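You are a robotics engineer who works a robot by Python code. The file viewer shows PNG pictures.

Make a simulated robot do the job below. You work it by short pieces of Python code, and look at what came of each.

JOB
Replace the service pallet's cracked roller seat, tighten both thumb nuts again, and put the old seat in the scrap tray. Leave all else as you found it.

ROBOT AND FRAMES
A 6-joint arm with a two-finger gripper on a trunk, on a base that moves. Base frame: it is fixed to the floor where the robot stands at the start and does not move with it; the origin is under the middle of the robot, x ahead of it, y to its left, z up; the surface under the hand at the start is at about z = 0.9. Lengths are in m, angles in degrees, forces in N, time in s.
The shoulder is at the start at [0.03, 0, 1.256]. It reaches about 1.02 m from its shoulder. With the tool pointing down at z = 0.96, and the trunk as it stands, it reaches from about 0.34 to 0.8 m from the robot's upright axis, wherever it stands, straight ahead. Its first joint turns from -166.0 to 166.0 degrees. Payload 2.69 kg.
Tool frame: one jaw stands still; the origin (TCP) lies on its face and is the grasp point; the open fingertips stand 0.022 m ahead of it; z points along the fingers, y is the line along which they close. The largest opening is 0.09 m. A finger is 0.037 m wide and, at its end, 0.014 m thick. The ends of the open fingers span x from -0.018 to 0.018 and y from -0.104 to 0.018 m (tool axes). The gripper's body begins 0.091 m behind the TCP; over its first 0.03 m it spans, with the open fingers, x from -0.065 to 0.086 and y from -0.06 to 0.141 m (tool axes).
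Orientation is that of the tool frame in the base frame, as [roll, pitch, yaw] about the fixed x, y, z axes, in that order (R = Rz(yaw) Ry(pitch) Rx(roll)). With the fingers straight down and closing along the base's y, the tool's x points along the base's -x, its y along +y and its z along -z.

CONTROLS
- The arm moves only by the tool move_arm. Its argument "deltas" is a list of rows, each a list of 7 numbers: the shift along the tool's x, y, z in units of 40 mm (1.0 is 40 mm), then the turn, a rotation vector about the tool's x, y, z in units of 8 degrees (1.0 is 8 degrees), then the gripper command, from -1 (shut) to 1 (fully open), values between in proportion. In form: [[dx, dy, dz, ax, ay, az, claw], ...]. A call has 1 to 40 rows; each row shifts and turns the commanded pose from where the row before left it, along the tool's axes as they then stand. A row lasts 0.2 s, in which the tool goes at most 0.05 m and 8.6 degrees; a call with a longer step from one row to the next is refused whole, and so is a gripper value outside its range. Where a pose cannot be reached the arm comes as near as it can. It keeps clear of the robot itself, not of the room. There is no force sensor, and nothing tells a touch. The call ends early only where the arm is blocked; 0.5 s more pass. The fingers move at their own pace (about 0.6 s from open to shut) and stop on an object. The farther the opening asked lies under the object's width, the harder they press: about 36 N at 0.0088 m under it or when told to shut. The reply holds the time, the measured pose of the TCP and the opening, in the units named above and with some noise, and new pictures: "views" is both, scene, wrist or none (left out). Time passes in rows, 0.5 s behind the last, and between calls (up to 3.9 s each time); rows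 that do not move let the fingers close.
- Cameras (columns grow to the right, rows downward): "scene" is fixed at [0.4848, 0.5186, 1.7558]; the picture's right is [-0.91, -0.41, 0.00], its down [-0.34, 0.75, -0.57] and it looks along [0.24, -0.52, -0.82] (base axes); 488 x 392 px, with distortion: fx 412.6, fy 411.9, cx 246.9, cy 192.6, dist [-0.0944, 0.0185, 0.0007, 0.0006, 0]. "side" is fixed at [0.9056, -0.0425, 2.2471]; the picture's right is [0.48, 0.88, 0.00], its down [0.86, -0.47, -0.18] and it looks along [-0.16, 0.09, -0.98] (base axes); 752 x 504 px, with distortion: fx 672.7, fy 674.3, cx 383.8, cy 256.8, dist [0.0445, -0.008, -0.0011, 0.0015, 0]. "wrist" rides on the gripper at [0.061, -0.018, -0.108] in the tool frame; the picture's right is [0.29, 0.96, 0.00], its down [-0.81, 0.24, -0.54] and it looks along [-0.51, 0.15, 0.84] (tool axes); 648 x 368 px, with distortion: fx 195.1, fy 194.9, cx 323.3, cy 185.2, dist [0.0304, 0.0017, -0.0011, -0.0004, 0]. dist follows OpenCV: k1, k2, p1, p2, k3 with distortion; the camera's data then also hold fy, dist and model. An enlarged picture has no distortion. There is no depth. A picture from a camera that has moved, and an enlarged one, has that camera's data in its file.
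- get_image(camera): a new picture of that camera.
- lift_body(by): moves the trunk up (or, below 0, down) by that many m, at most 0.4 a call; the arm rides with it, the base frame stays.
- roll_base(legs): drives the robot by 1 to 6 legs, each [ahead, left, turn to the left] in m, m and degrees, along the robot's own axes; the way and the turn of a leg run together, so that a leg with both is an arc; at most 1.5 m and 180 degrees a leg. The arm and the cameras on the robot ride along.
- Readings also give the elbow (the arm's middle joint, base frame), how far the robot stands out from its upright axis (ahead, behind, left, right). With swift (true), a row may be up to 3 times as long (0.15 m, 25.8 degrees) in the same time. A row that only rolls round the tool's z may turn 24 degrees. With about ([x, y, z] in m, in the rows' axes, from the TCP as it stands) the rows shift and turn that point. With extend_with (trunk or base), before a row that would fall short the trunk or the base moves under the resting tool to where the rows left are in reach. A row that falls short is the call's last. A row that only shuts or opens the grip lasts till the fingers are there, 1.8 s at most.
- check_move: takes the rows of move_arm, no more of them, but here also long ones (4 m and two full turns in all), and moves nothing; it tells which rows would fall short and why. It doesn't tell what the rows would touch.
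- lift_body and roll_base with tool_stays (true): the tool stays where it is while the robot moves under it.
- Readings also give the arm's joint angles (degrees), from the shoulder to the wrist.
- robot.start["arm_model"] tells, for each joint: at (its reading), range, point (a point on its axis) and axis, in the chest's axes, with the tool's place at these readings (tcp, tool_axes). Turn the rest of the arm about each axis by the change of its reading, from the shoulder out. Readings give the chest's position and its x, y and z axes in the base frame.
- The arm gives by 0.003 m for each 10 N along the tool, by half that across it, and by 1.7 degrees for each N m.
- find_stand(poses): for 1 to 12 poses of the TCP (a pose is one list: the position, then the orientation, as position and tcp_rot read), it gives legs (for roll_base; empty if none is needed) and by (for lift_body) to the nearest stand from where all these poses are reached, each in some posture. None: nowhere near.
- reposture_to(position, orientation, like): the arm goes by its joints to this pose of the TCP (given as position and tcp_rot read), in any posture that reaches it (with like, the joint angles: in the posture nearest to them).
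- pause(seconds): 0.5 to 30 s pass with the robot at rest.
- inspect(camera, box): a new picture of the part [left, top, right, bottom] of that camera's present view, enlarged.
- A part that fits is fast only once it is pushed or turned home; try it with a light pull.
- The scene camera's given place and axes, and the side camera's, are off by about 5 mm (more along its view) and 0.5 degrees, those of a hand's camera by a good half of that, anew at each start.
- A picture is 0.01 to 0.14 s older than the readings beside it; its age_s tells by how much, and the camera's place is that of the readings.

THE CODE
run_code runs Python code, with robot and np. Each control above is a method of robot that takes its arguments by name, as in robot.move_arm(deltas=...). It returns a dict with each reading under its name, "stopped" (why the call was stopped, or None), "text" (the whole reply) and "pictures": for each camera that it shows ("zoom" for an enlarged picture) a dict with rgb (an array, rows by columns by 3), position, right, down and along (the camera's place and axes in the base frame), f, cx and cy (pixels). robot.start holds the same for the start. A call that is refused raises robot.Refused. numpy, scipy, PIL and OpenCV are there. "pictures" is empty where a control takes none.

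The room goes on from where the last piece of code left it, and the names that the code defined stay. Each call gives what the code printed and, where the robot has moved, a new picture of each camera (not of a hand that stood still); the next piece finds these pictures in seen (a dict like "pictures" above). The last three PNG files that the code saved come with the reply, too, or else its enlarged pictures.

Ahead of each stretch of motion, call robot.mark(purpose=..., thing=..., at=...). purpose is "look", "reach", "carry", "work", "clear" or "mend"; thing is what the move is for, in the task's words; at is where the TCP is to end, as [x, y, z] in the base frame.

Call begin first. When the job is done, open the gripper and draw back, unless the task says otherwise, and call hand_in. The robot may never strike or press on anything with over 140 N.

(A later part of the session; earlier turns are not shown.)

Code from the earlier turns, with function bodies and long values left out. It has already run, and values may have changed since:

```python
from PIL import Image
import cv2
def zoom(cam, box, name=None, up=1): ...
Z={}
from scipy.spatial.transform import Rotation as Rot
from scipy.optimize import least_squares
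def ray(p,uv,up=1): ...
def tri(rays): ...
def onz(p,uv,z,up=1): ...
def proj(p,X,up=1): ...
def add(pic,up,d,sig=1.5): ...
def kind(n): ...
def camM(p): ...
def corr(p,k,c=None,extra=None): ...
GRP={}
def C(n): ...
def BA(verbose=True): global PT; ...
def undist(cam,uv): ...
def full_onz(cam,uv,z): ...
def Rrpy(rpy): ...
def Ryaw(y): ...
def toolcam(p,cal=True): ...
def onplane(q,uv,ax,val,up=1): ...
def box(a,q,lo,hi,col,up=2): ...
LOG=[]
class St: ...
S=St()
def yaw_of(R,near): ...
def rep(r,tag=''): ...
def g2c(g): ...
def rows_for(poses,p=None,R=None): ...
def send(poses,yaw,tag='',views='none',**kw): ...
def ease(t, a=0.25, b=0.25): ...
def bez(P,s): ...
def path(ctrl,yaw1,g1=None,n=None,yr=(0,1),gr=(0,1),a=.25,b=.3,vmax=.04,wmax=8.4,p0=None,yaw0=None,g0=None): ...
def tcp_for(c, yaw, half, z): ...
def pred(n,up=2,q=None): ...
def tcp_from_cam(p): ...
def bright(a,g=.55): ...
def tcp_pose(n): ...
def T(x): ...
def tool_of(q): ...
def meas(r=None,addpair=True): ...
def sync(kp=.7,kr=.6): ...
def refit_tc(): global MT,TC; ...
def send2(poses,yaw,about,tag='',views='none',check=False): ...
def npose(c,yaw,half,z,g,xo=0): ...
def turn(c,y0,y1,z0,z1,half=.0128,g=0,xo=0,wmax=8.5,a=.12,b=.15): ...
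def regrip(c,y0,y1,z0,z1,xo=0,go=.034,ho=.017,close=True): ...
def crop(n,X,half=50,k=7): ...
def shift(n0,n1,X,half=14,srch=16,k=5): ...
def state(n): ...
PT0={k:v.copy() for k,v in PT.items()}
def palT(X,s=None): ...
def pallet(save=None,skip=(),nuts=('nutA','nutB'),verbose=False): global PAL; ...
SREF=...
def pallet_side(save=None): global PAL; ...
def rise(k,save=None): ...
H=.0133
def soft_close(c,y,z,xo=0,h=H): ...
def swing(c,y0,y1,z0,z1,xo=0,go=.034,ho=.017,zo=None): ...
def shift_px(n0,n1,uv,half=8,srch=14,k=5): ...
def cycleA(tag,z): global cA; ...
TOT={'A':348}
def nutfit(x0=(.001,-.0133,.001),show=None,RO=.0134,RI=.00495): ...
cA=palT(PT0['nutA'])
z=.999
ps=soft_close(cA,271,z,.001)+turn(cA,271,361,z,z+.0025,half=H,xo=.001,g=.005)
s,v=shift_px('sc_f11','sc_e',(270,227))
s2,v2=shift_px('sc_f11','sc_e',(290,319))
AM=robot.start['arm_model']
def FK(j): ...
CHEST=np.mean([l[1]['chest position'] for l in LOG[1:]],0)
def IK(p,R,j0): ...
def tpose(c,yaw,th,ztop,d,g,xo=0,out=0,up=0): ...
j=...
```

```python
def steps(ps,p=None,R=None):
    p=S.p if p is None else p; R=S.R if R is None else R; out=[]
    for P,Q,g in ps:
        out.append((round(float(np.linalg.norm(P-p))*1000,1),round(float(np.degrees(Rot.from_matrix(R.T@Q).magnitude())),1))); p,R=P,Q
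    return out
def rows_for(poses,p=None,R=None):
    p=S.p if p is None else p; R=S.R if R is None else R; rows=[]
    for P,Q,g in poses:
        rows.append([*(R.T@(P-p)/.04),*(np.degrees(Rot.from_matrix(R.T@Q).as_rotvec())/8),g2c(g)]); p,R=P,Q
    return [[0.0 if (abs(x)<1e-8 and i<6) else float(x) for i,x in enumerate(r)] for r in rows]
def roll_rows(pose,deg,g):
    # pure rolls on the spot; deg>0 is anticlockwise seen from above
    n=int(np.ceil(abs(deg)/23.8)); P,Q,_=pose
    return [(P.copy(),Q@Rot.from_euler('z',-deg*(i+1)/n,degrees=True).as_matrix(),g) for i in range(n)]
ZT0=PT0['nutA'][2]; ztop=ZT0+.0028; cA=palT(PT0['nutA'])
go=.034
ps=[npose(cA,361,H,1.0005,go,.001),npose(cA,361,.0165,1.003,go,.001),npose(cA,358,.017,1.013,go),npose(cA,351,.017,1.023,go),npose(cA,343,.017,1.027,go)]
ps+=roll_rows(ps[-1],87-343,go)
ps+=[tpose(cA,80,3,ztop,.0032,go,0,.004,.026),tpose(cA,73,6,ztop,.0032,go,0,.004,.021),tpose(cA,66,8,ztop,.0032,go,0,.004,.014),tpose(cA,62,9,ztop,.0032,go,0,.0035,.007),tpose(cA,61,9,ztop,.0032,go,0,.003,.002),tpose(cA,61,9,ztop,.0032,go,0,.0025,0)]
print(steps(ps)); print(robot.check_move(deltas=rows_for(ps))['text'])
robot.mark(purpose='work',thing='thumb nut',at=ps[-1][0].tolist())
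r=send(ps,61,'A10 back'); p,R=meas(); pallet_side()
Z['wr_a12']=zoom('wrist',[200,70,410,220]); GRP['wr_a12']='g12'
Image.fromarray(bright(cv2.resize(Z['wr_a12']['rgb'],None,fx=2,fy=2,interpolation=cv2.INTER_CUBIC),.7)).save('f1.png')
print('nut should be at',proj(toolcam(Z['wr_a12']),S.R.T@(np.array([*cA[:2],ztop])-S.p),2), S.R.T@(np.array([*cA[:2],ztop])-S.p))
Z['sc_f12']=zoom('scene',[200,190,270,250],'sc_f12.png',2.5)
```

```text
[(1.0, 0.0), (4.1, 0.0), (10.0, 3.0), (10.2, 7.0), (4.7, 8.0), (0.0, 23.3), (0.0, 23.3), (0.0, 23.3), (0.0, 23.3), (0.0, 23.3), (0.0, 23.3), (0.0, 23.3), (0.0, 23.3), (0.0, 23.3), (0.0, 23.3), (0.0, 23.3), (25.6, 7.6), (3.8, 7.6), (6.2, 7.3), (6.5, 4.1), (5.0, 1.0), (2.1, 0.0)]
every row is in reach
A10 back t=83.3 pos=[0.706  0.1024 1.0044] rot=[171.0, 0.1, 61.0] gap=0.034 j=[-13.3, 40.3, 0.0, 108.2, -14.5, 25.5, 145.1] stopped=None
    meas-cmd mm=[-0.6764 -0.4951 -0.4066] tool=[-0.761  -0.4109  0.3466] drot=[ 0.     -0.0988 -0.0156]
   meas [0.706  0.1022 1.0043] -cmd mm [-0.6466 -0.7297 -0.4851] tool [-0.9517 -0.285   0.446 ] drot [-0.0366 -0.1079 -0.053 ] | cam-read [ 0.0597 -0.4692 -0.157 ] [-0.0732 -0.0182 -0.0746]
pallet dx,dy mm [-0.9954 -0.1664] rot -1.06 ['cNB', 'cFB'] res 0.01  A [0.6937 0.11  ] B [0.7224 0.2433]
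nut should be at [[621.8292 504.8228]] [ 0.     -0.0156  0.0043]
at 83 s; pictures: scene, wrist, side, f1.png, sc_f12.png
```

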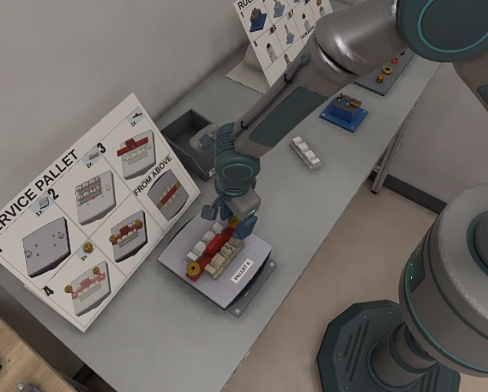

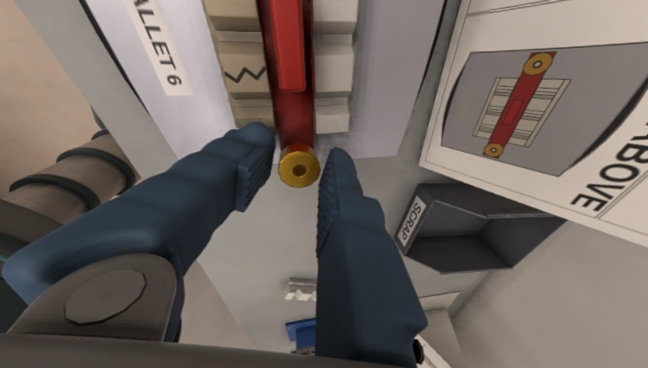

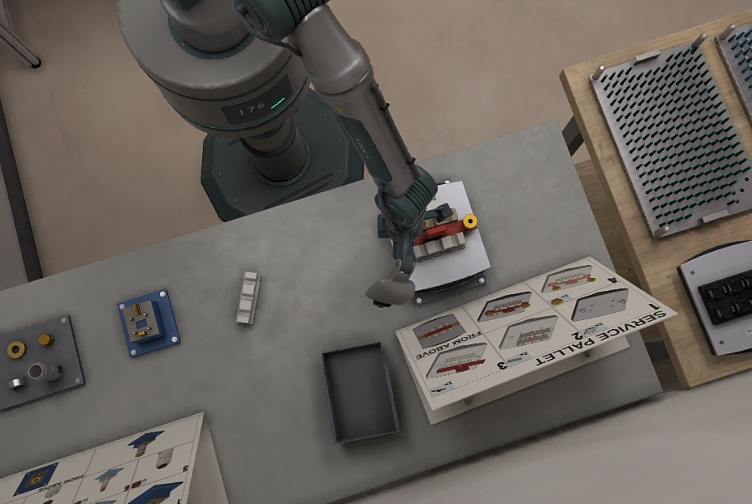

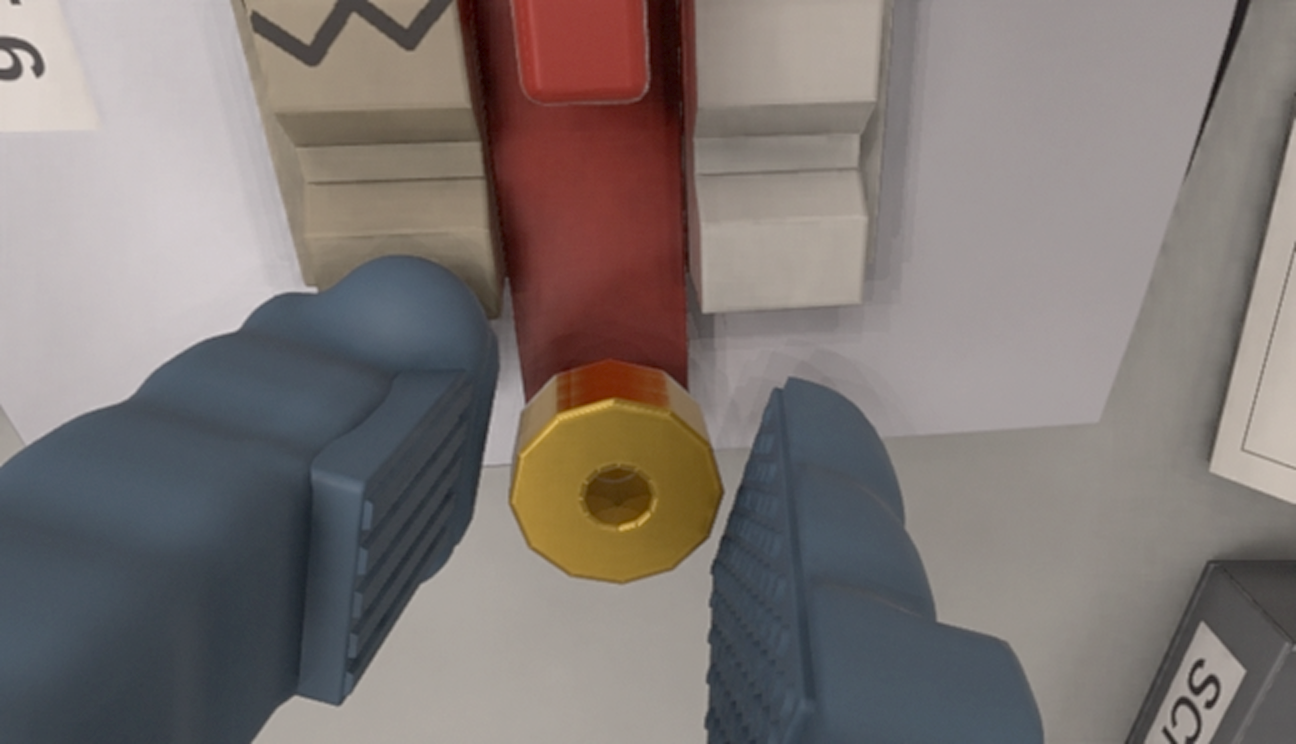

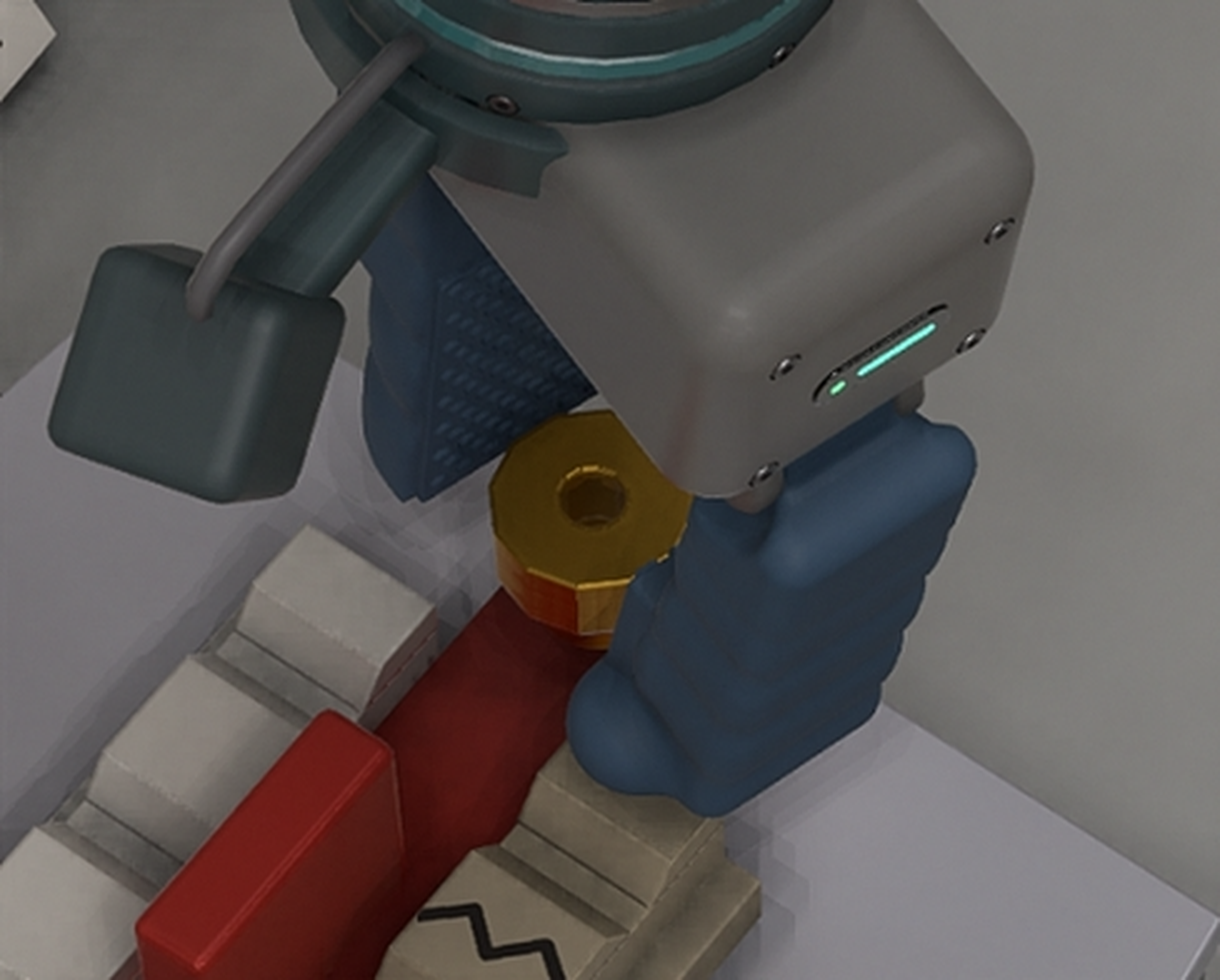

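```python
def tcp_from_point(n,uv,X,R,ztcp,up=2):
    # TCP position from one known point seen in the wrist picture, given orientation and height
    o,d=ray(toolcam(Z[n]),uv,up); o=R@o; d=R@d
    t=(X[2]-ztcp-o[2])/d[2]; v=o+t*d
    return np.array([X[0]-v[0],X[1]-v[1],ztcp])
pv=tcp_from_point('wr_a12',(618,496),np.array([*cA[:2],ztop]),R,p[2]); print(pv,(pv-S.p)*1000)
S.p=S.p+.8*((pv+p)/2-S.p)
def tclose(c,y,th,zt,d,xo=0):
    return [tpose(c,y,th,zt,d,g,xo,o) for g,o in((.0305,.0004),(.0305,-.0001),(.026,-.0001),(.021,-.0001),(.008,0))]
ps=tclose(cA,61,9,ztop,.0032)
r=send(ps,61,'A10 close'); p,R=meas(); pallet_side()
print('tip z',(p+R[:,2]*.022)[2],'seat top',PT0['iA'][2])
Z['wr_a13']=zoom('wrist',[200,70,410,220]); GRP['wr_a13']='g13'
Image.fromarray(bright(cv2.resize(Z['wr_a13']['rgb'],None,fx=2,fy=2,interpolation=cv2.INTER_CUBIC),.7)).save('f1.png')
print('nut should be at',proj(toolcam(Z['wr_a13']),S.R.T@(np.array([*cA[:2],ztop])-S.p),2))
Z['sc_f13']=zoom('scene',[200,190,270,250],'sc_f13.png',2.5)
```

```text
[0.7067 0.1012 1.0043] [ 0.0571 -1.6962 -0.4851]
A10 close t=84.8 pos=[0.7042 0.1041 1.0061] rot=[170.8, 0.4, 61.0] gap=0.0264 j=[-13.7, 40.2, 0.0, 108.4, -15.0, 25.6, 145.9] stopped=None
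    meas-cmd mm=[-0.2899 -0.0071  1.2934] tool=[-0.1468 -0.0447 -1.3166] drot=[-0.2    -0.395  -0.0633]
   meas [0.7041 0.1045 1.0059] -cmd mm [-0.3724  0.3858  1.0839] tool [ 0.1568 -0.3369 -1.1507] drot [-0.1354 -0.3669 -0.0827] | cam-read [-0.1651  0.7858 -0.419 ] [ 0.1291  0.0563 -0.0391]
pallet dx,dy mm [-0.9216 -0.1296] rot -1.02 ['cNB', 'cFB'] res 0.00  A [0.6938 0.11  ] B [0.7224 0.2434]
tip z 0.9841699894412784 seat top 0.9811419483652996
nut should be at [[640.4565 508.1165]]
at 85 s; pictures: scene, wrist, side, f1.png, sc_f13.png
```

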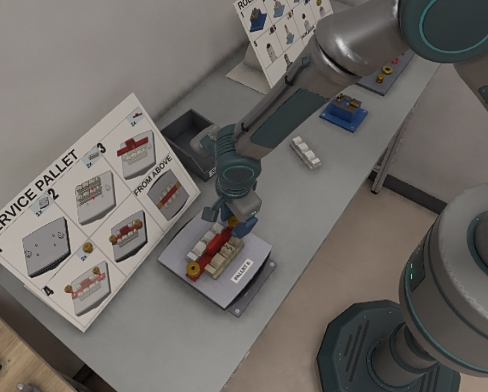

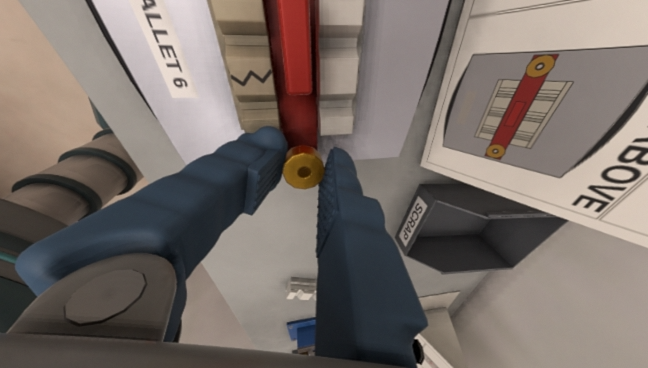

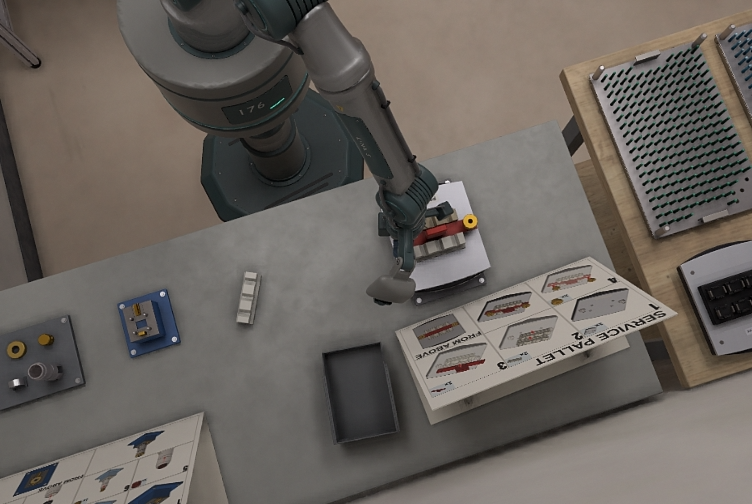

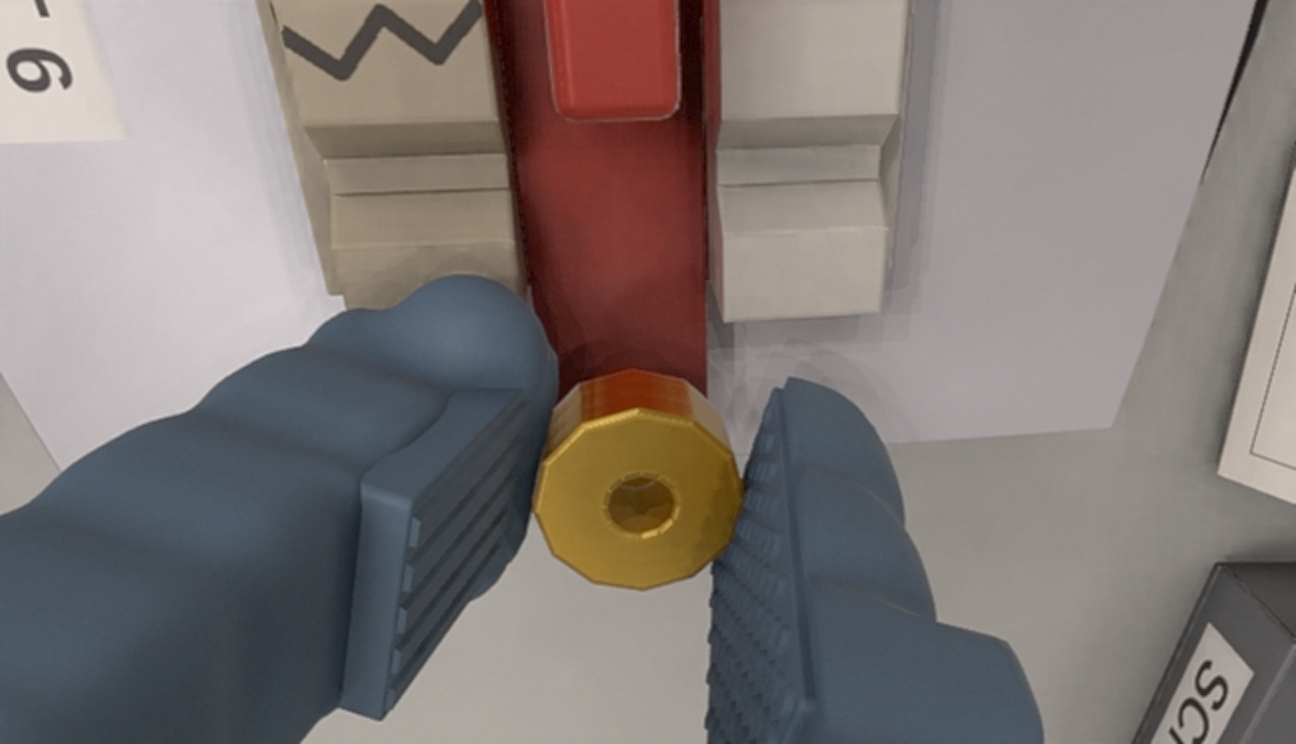

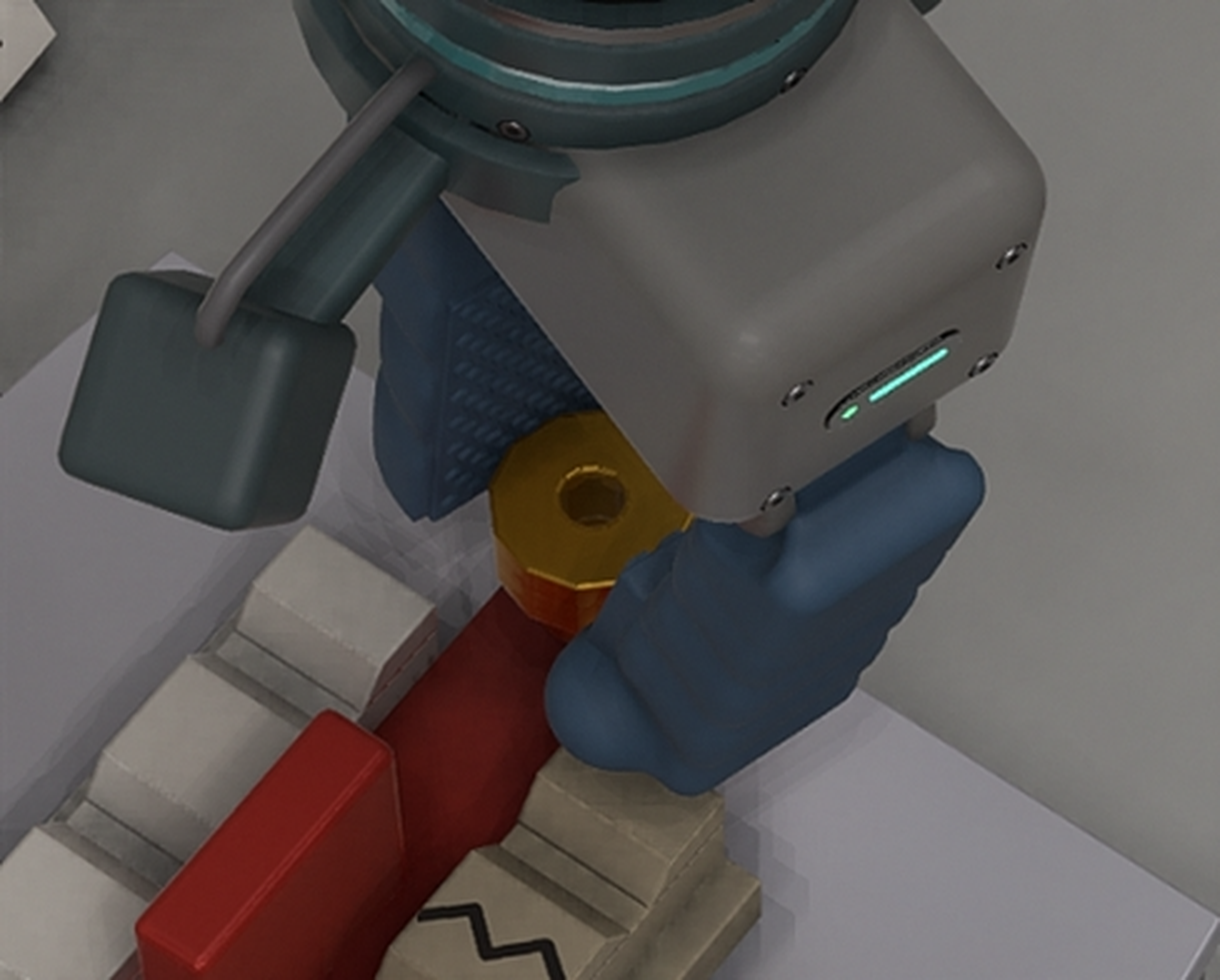

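```python
PITCH=.00125
def tturn(c,y0,y1,th,zt,d,up0,up1,pull=0,xo=0,g=.005):
    n=min(40,int(np.ceil(abs(y1-y0)/8.45))+2); w=np.ones(n); w[0]=w[-1]=.5
    s=np.cumsum(w)/w.sum(); assert np.abs(np.diff(s)).max()*abs(y1-y0)<8.58
    return [tpose(c,y0+(y1-y0)*x,th,zt,d,g,xo,0,up0+(up1-up0)*x+pull*np.clip((i-(n-6))/5,0,1)) for i,x in enumerate(s)]
cA=palT(PT0['nutA'])
ps=tturn(cA,61,376,9,ztop,.0032,.0003,.0003+PITCH*315/360,pull=.0025)
print(len(ps),robot.check_move(deltas=rows_for(ps))['text'])
robot.mark(purpose='work',thing='thumb nut',at=ps[-1][0].tolist())
r=send(ps,376,'A10 turn'); p,R=meas(); pallet_side(); TOT['A']+=315
Z['wr_a14']=zoom('wrist',[200,70,410,220]); GRP['wr_a14']='g14'
Image.fromarray(bright(cv2.resize(Z['wr_a14']['rgb'],None,fx=2,fy=2,interpolation=cv2.INTER_CUBIC),.7)).save('f1.png')
Z['sc_f14']=zoom('scene',[200,190,270,250],'sc_f14.png',2.5)
```

```text
40 every row is in reach
A10 turn t=93.2 pos=[0.6975 0.0986 1.0064] rot=[171.1, -0.1, 16.0] gap=0.0264 j=[-14.4, 41.3, 0.0, 105.4, -16.2, 33.7, -168.1] stopped=None
    meas-cmd mm=[ 0.3377  0.3217 -2.3004] tool=[ 0.4133 -0.5734  2.2382] drot=[0.1    0.0988 0.0156]
   meas [0.6972 0.0991 1.0067] -cmd mm [ 0.0192  0.7874 -2.0352] tool [ 0.2355 -1.0607  1.8926] drot [0.1039 0.1729 0.0142] | cam-read [-0.637   0.9313  0.5304] [ 0.0079  0.1481 -0.0028]
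pallet dx,dy mm [-0.931  -0.1175] rot -1.03 ['cNA', 'cNB', 'cFB', 'cFA'] res 0.02  A [0.6938 0.1101] B [0.7224 0.2434]
at 93 s; pictures: scene, wrist, side, f1.png, sc_f14.png
```

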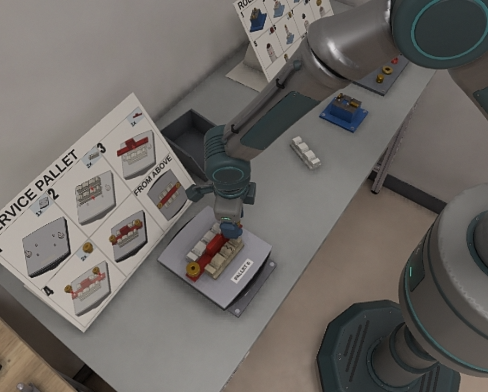

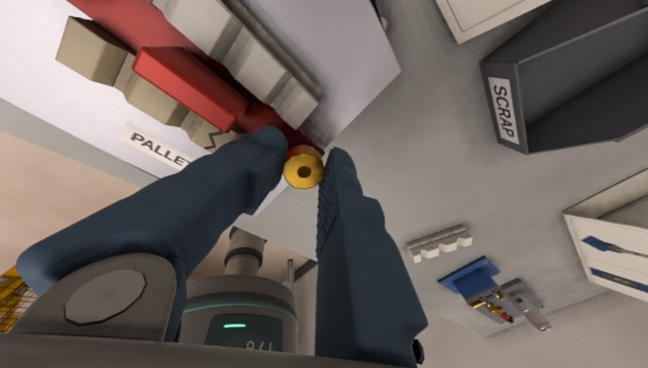

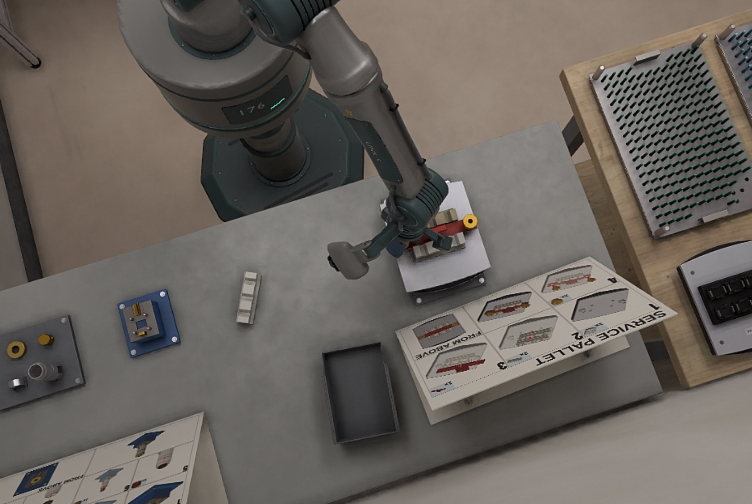

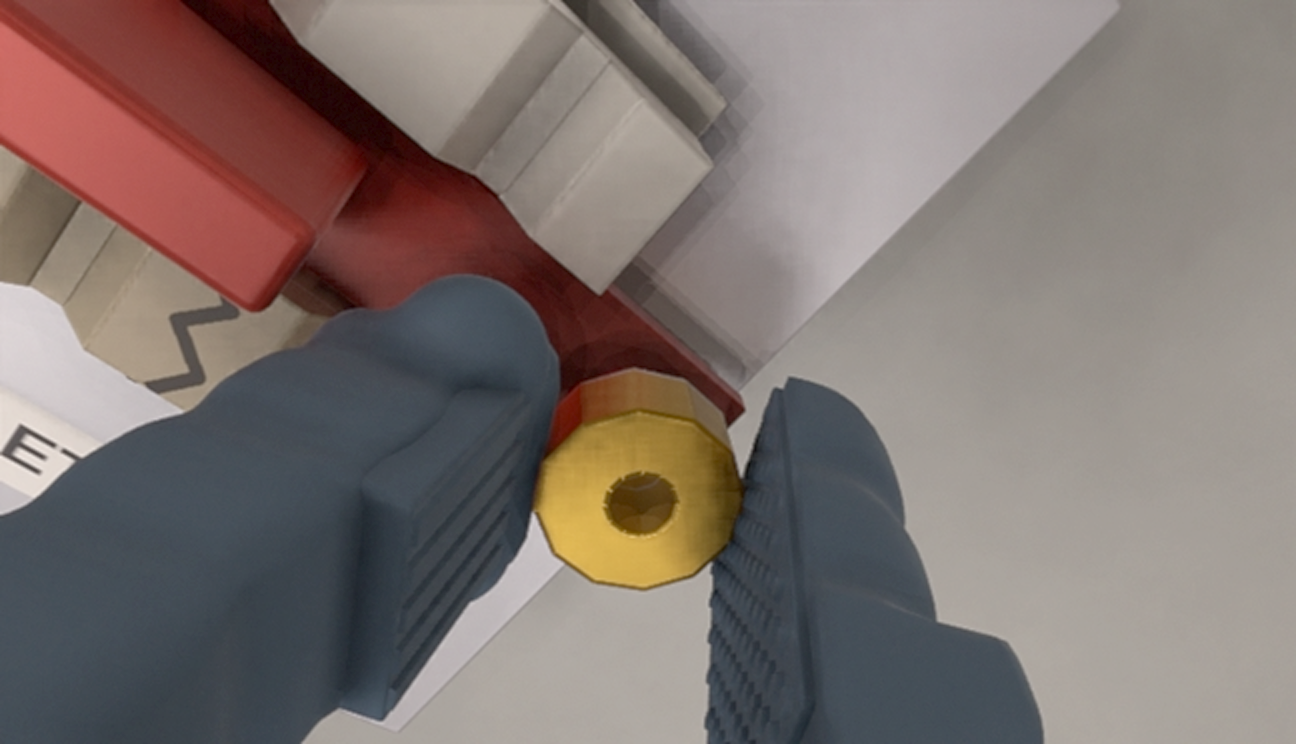

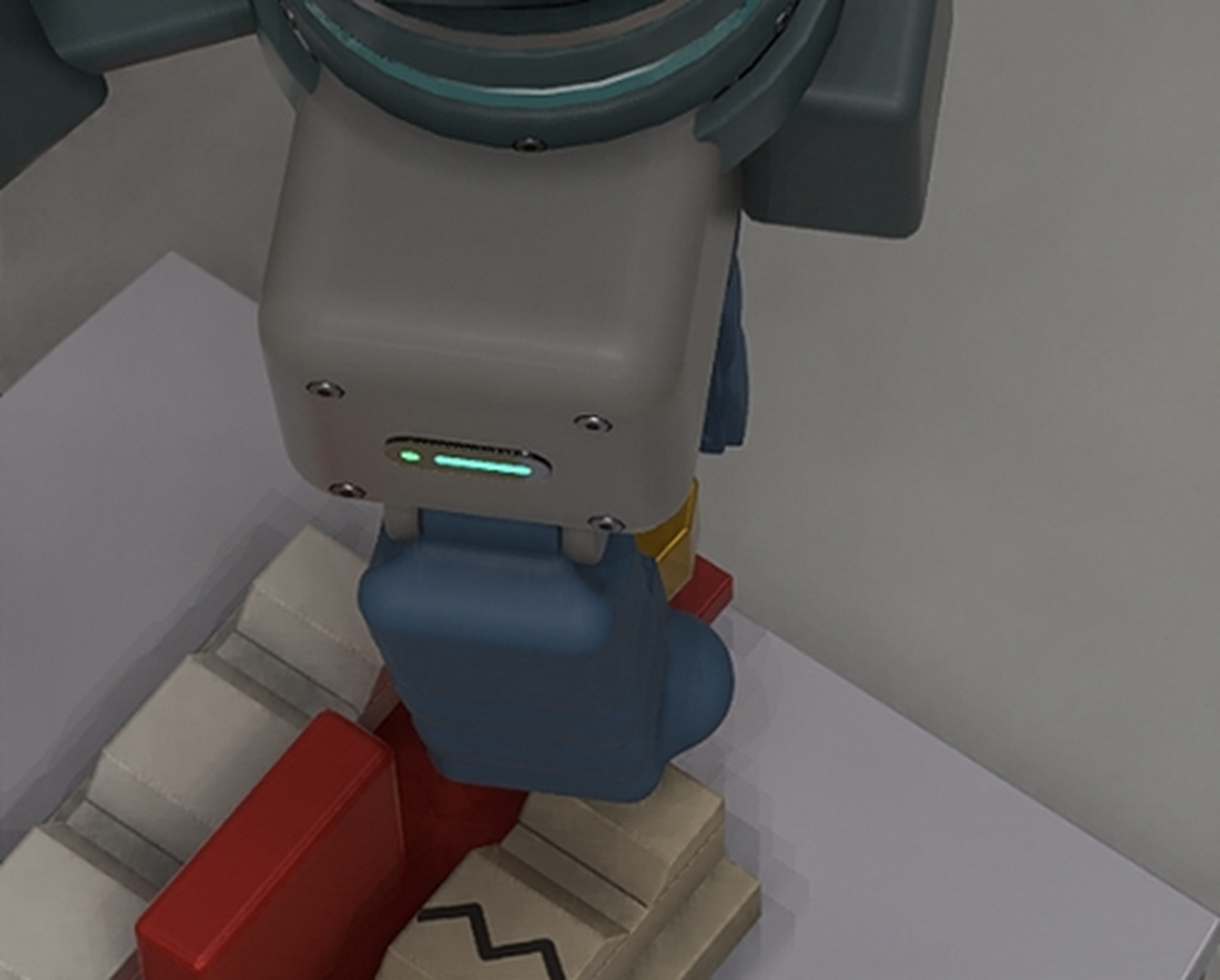

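```python
def tback(c,y0,th0,y1,th1,zt,d,up0,go=.034,d0=None):
    sg=np.sign(y1-y0); d0=d if d0 is None else d0
    ps=[tpose(c,y0,th0,zt,d0,go-.002,0,.0005,up0),tpose(c,y0,th0*.9,zt,d0,go-.002,0,.003,up0+.003),tpose(c,y0+sg*2,th0*.6,zt,d0,go,0,.0037,.013),tpose(c,y0+sg*9,th0*.3,zt,d0,go,0,.0037,.022)]
    top=npose(c,y0+sg*16.5,.017,max(1.027,zt+.028),go); ps.append(top)
    ps+=roll_rows(top,(y1-sg*26)-(y0+sg*16.5),go)
    upmax=top[0][2]-tpose(c,y1,th1,zt,d,go)[0][2]
    ps+=[tpose(c,y1-sg*19,th1*.3,zt,d,go,0,.004,upmax+.002),tpose(c,y1-sg*12,th1*.65,zt,d,go,0,.004,upmax-.002),tpose(c,y1-sg*5,th1*.9,zt,d,go,0,.004,.014),tpose(c,y1-sg*1,th1,zt,d,go,0,.0035,.007),tpose(c,y1,th1,zt,d,go,0,.003,.002),tpose(c,y1,th1,zt,d,go,0,.0025,0)]
    return ps
def holefit(X):
    # centre of the nut's top in the wrist picture, as a ray in the tool frame; X = expected place (tool frame)
    p=zoom('wrist',[250,120,358,215]); q=toolcam(p); uv=proj(q,X)[0]
    g=cv2.GaussianBlur(p['rgb'].astype(np.float32),(0,0),1.0); lum=g[...,0]+g[...,1]
    from scipy.ndimage import map_coordinates as mc
    from scipy.optimize import minimize
    n=S.R.T@np.array([0,0,1.]); e1=np.cross(n,[0,1,0]); e1/=np.linalg.norm(e1); e2=np.cross(n,e1)
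    a=np.linspace(0,2*np.pi,48,endpoint=False); circ=np.outer(np.cos(a),e1)+np.outer(np.sin(a),e2)
    def val(c,r):
        w=proj(q,c+r*circ); return mc(lum,[w[:,1],w[:,0]],order=1,mode='nearest')
    def cost(y,dd): 
        c=X+(y[0]*e1+y[1]*e2)*1e-3; return -np.mean(np.tanh((val(c,.0048+dd)-val(c,.0048-dd))/60))
    G=[(cost((i,j),.001),i,j) for i in np.arange(-5,5.1,.5) for j in np.arange(-5,5.1,.5)]; _,i,j=min(G)
    s=minimize(lambda y:cost(y,.0004),[i,j],method='Nelder-Mead',options=dict(initial_simplex=[[i,j],[i+.3,j],[i,j+.3]]))
    return X+(s.x[0]*e1+s.x[1]*e2)*1e-3,-s.fun
def vsync(c,zt,k=.8):
    p,R=meas(); X=np.array([c[0],c[1],zt]); zc=S.p[2]+.7*(p[2]-S.p[2])
    Xt,sc=holefit(R.T@(X-np.array([S.p[0],S.p[1],zc]))); pv=X-R@Xt; pv[2]=zc
    print('   by nut picture: -cmd mm',(pv-S.p)*1000,'score',round(sc,2))
    if sc>.6: p=np.r_[(.65*pv+.35*p)[:2],p[2]]
    S.p=S.p+np.array([k,k,.6])*(p-S.p)
ztop=ZT0+PITCH*TOT['A']/360; print(ztop)
ps=tback(cA,376,9,46,7,ztop,.0034,.001,d0=.0032)
print(steps(ps)); print(robot.check_move(deltas=rows_for(ps))['text'])
robot.mark(purpose='work',thing='thumb nut',at=ps[-1][0].tolist())
r=send(ps,46,'A11 back'); pallet_side(); rise('nutA','now.png'); vsync(cA,ztop)
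Z['wr_a15']=zoom('wrist',[200,70,410,220]); GRP['wr_a15']='g15'
Image.fromarray(bright(cv2.resize(Z['wr_a15']['rgb'],None,fx=2,fy=2,interpolation=cv2.INTER_CUBIC),.7)).save('f1.png')
```

```text
0.9991404938444479
[(1.9, 0.0), (3.6, 0.9), (7.5, 3.4), (7.6, 7.5), (3.8, 8.0), (0.0, 22.1), (0.0, 22.1), (0.0, 22.1), (0.0, 22.1), (0.0, 22.1), (0.0, 22.1), (0.0, 22.1), (0.0, 22.1), (0.0, 22.1), (0.0, 22.1), (0.0, 22.1), (0.0, 22.1), (0.0, 22.1), (18.5, 7.3), (3.3, 7.4), (6.0, 7.2), (6.7, 4.1), (5.0, 1.0), (2.1, 0.0)]
every row is in reach
A11 back t=98.2 pos=[0.7033 0.101  1.0018] rot=[173.0, 0.2, 46.0] gap=0.0338 j=[-13.1, 41.2, 0.0, 106.2, -12.3, 29.3, 157.6] stopped=None
    meas-cmd mm=[-1.3831  1.4809 -2.6911] tool=[ 0.1045 -2.3366  2.4244] drot=[ 0.     -0.1985 -0.0244]
pallet dx,dy mm [-0.9218 -0.1297] rot -1.02 ['cNB', 'cFB', 'cFA'] res 0.00  A [0.6938 0.11  ] B [0.7224 0.2434]
  nutA rise mm -7.59 side px 8.22 match 0.38
   meas [0.7038 0.1011 1.0024] -cmd mm [-0.8873  1.608  -2.1034] tool [ 0.5403 -1.9985  1.8738] drot [ 0.0571 -0.1939 -0.0886] | cam-read [0.9917 0.2541 1.1754] [ 0.1139  0.0092 -0.1286]
   by nut picture: -cmd mm [-0.1787 -0.0507 -1.4724] score 0.75
at 98 s; pictures: scene, wrist, side, now.png, f1.png
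```

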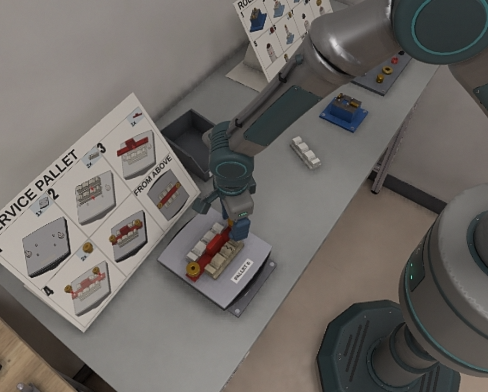

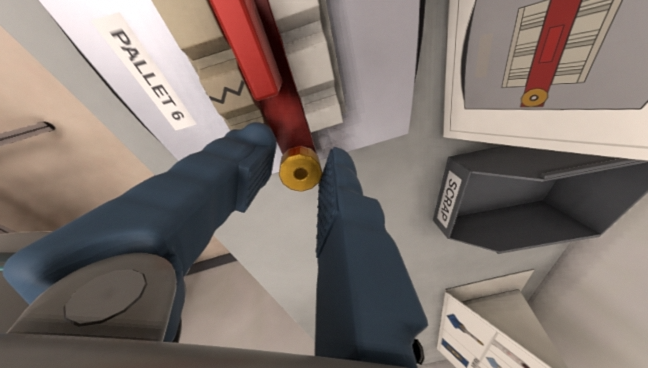

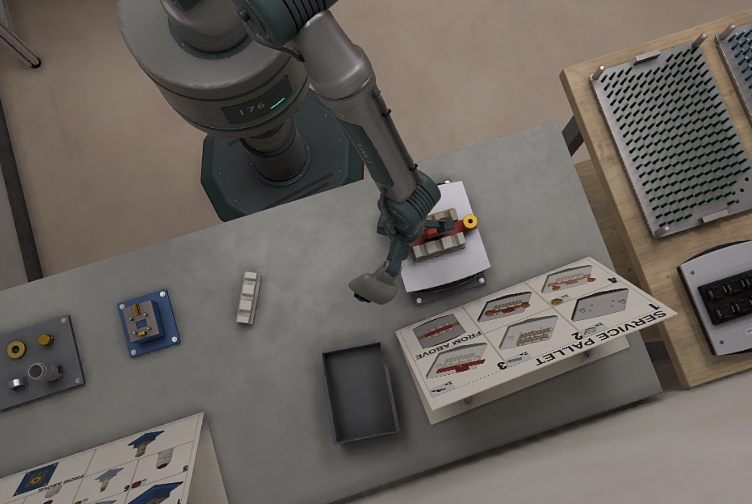

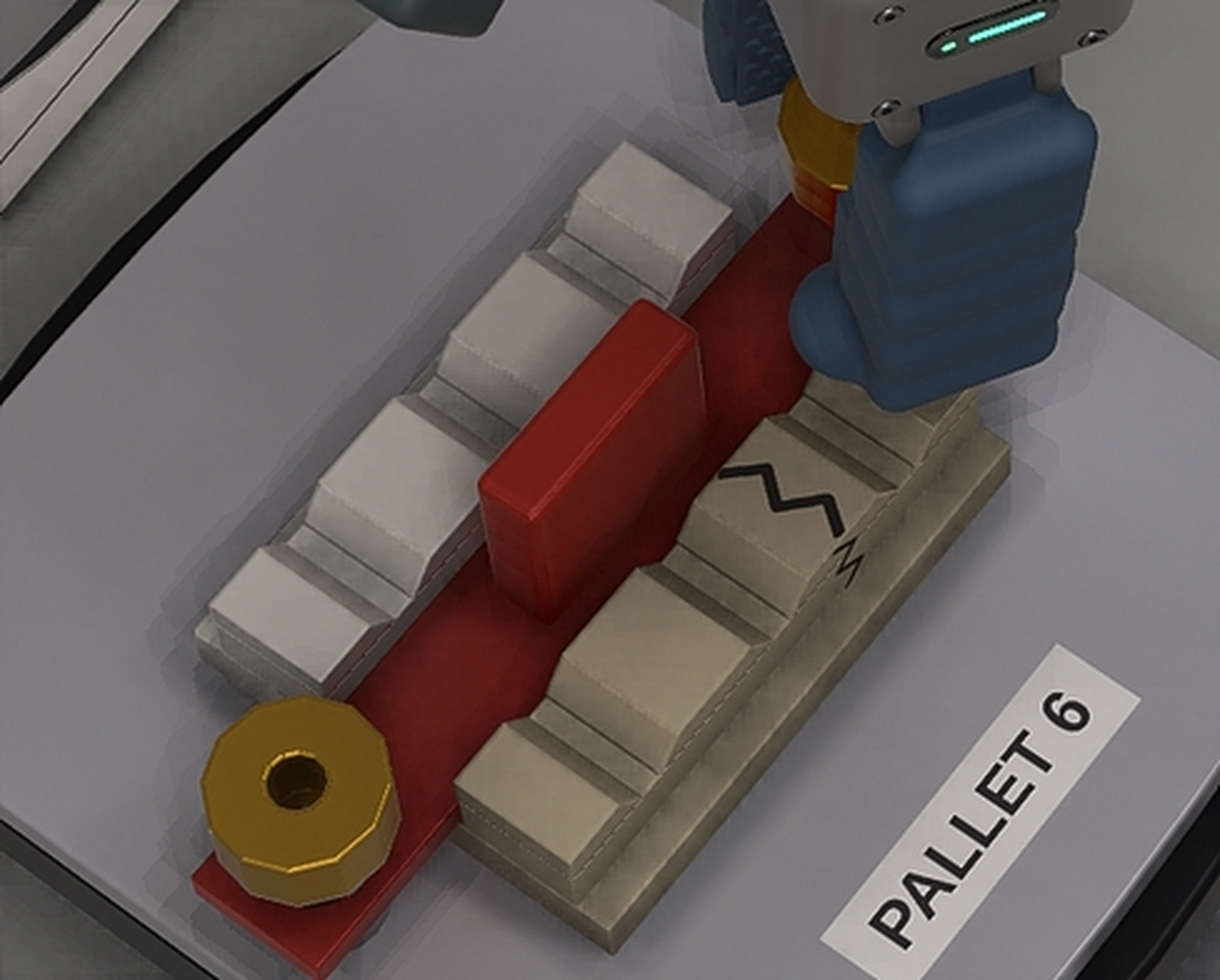

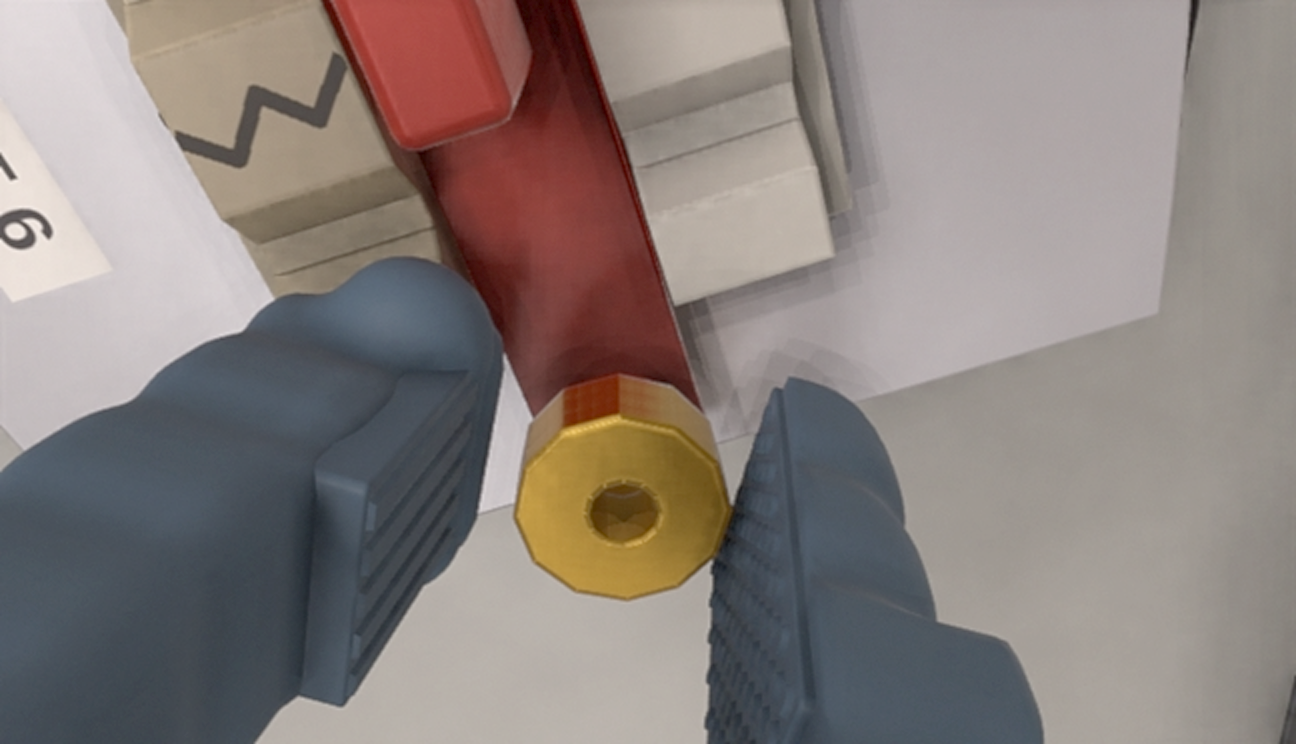

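```python
def pnp(n,d,up=2,sp=.001,sr=.12,sig=1.5,ret=False):
    q0=corr(Z[n],'wrist'); X=np.array([v[0] for v in d]); U=np.array([v[1] for v in d],float)
    def cam(x):
        M=Rot.from_rotvec(x[3:]).as_matrix()@camM(q0); q=dict(q0); q.update(position=q0['position']+x[:3],right=M[:,0],down=M[:,1],along=M[:,2]); return q
    s=least_squares(lambda x:np.r_[((proj(cam(x),X,up)-U)/sig).ravel(),x[:3]/sp,x[3:]/np.radians(sr)],np.zeros(6),x_scale=1e-3)
    print(n,'pose fix mm',s.x[:3]*1000,np.degrees(s.x[3:]),'res px',np.round(s.fun[:-6]*sig,1))
    return (cam(s.x),s.x) if ret else cam(s.x)
def axis_z(q,uv,c,up=2):
    o,d=ray(q,uv,up); t=((c[:2]-o[:2])@d[:2])/(d[:2]@d[:2]); x=o+t*d; return x[2],np.linalg.norm(x[:2]-c[:2])
P=lambda k:palT(PT0[k])
q=pnp('wr_a15',[(P('w_iA'),(675,305)),(P('w_oA'),(834,255)),(P('pal_farA'),(1160,312)),(P('lab1'),(12,301)),(P('lab2'),(110,271))])
z,e=axis_z(q,(624,513),cA); print('rise',(z-ZT0)*1000,e*1000)
q=pnp('wr_a12',[(P('w_iA'),(703,312)),(P('w_oA'),(862,303)),(P('pal_farA'),(1101,421)),(P('iA'),(498,317)),(P('lab2'),(97,128))])
z,e=axis_z(q,(618,496),cA); print('rise',(z-ZT0)*1000,e*1000)
q=pnp('wr_a14',[(P('w_iA'),(601,294)),(P('w_oA'),(713,163)),(P('pal_farA'),(1121,7)),(palT(SREF['cNA']),(397,732))])
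z,e=axis_z(q,(641,503),cA); print('rise',(z-ZT0)*1000,e*1000)
```

```text
wr_a15 pose fix mm [-0.412  -1.304  -0.6469] [-0.1669 -0.1084 -0.0776] res px [-2.1 -0.9 -0.4 -0.8  1.2  2.7 -0.9  0.7  2.6 -1. ]
rise 3.5316042347918186 0.27978369388247304
wr_a12 pose fix mm [ 0.5532 -0.4239 -0.5068] [-0.0782 -0.0662 -0.0768] res px [-2.2 -1.9 -1.6 -2.4  0.8  3.2  3.4  2.9 -0.  -1.1]
rise 2.034100911741943 0.11184723252264253
wr_a14 pose fix mm [-0.7852 -0.8341 -0.4146] [-0.0749 -0.1119 -0.129 ] res px [-1.2 -1.3 -0.1  1.5  1.5  1.1 -0.1 -1.7]
rise 4.051385024714693 0.7253371178983583
at 98 s; pictures: none, as the robot has not moved
```

```python
S.p[2]-=.0007
def stroke(key,c,y0,y1,th,zt,d,tag,pull=.003,rate=1):
    ps=tclose(c,y0,th,zt,d)
    robot.mark(purpose='work',thing='thumb nut',at=ps[-1][0].tolist())
    r=send(ps,y0,tag+' close'); p0,R=meas(); tip=(p0+R[:,2]*.022)[2]; print('   tip over seats mm',(tip-PT0['iA'][2])*1000)
    if not .0245<r['finger_gap']<.028 or tip<PT0['iA'][2]+.0003: print('STOP'); return None
    u0=np.clip(.5*(p0[2]-S.p[2]),-.001,.001)
    ps=tturn(c,y0,y1,th,zt,d,u0,u0+PITCH*(y1-y0)/360,pull=pull)
    ck=robot.check_move(deltas=rows_for(ps))['text']
    if 'every row' not in ck: print(ck); return None
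    robot.mark(purpose='work',thing='thumb nut',at=ps[-1][0].tolist())
    r=send(ps,y1,tag+' turn'); p,R=meas(); pallet_side(); TOT[key]+=y1-y0
    print('   TOTAL',TOT[key],'hand rose mm',(p[2]-p0[2])*1000)
    Z['wr_e']=zoom('wrist',[200,70,410,220])
    Image.fromarray(bright(cv2.resize(Z['wr_e']['rgb'],None,fx=2,fy=2,interpolation=cv2.INTER_CUBIC),.7)).save('f1.png')
    return p[2]-p0[2]
dz=stroke('A',cA,46,373,7,ztop,.0034,'A11')
```

```text
A11 close t=99.9 pos=[0.7032 0.1014 1.0052] rot=[172.7, 0.0, 46.0] gap=0.0262 j=[-13.3, 40.7, 0.0, 106.8, -12.7, 28.9, 158.1] stopped=None
    meas-cmd mm=[0.3152 0.1443 0.7089] tool=[ 0.3228  0.212  -0.6882] drot=[-0.3  0.  -0. ]
   meas [0.703  0.1014 1.0055] -cmd mm [0.1651 0.1067 1.03  ] tool [ 0.1914  0.1699 -1.0168] drot [-0.3169  0.0837 -0.0887] | cam-read [-0.3002 -0.0753  0.6421] [-0.0338  0.1678 -0.1769]
   tip over seats mm 2.558256026136241
A11 turn t=108.4 pos=[0.6972 0.0982 1.0083] rot=[172.6, 0.3, 12.9] gap=0.0262 j=[-13.7, 41.3, 0.0, 104.7, -13.0, 34.8, -168.6] stopped=None
    meas-cmd mm=[ 0.5658  0.4807 -0.8415] tool=[ 0.6594 -0.4411  0.7936] drot=[-0.3997 -0.3102  0.0616]
   meas [0.697  0.0983 1.0084] -cmd mm [ 0.3282  0.5703 -0.7186] tool [ 0.448  -0.5658  0.6545] drot [-0.3082 -0.2049  0.0041] | cam-read [-0.4753  0.1792  0.2458] [ 0.1829  0.2108 -0.1147]
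pallet dx,dy mm [-0.9006 -0.293 ] rot -0.86 ['cNA', 'cNB', 'cFB', 'cFA'] res 0.06  A [0.694  0.1098] B [0.7222 0.2433]
   TOTAL 1440 hand rose mm 2.901871808381973
at 108 s; pictures: scene, wrist, side, f1.png
```

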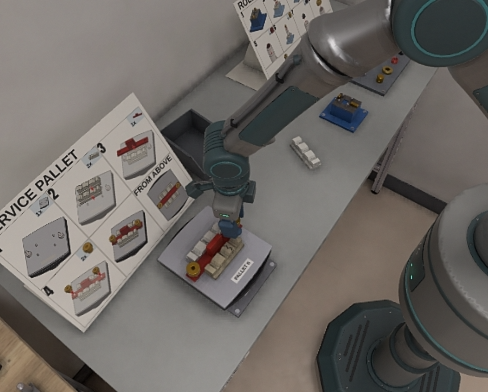

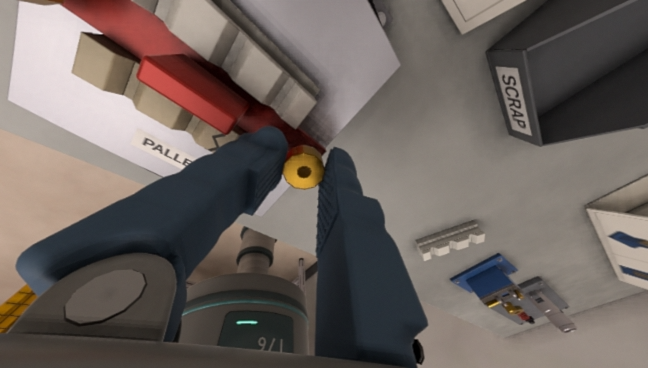

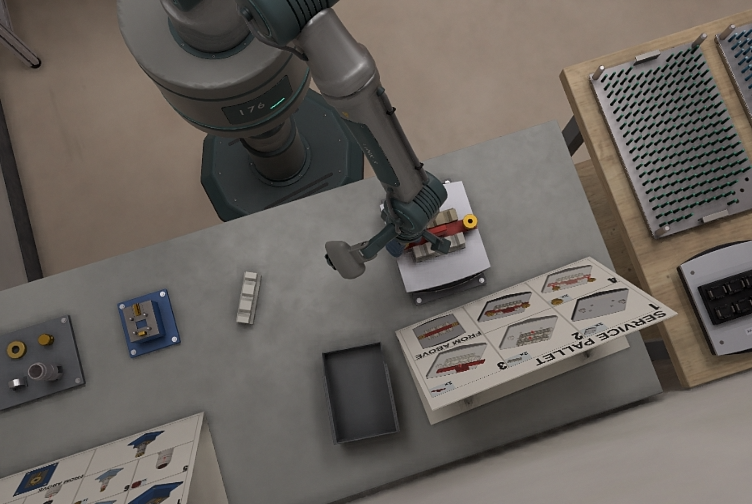

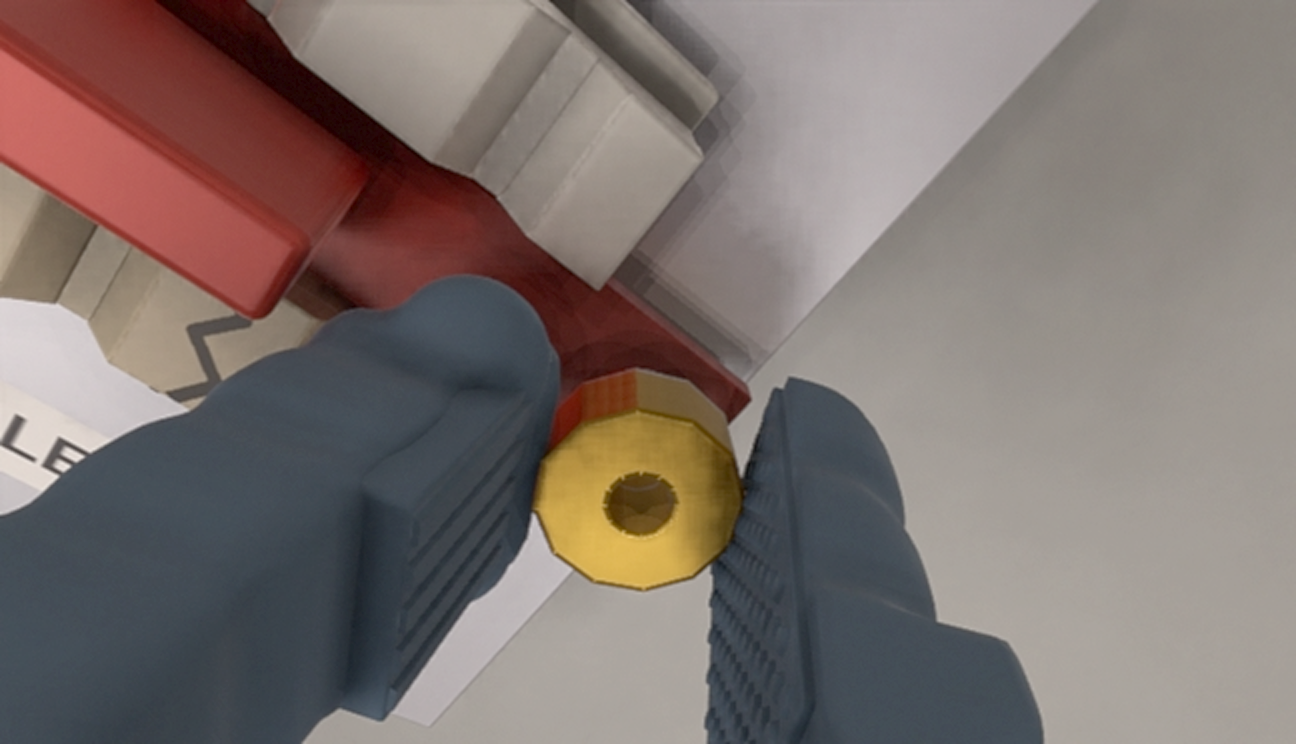

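```python
cA=palT(PT0['nutA'])
q=pnp('wr_e',[(P('w_iA'),(599,289)),(P('w_oA'),(704,155)),(palT(SREF['cNA']),(430,726))])
z,e=axis_z(q,(641,503),cA); print('rise',(z-ZT0)*1000,e*1000)
q=corr(Z['wr_e'],'wrist'); print('rise by reading',(axis_z(q,(641,503),cA)[0]-ZT0)*1000)
Z['sc_f16']=zoom('scene',[200,190,270,250],'sc_f16.png',2.5)
p=zoom('wrist',[265,135,345,200]); Image.fromarray(bright(cv2.resize(p['rgb'],None,fx=2,fy=2,interpolation=cv2.INTER_CUBIC),.6)).save('f1.png')
```

```text
wr_e pose fix mm [-1.1938  0.0515 -0.6745] [0.0027 0.0037 0.0006] res px [-0.4 -0.6 -0.1  1.   0.4 -0.4]
rise 6.223614692261403 1.1550797693901096
rise by reading 5.197409756692473
at 108 s; pictures: sc_f16.png, f1.png
```

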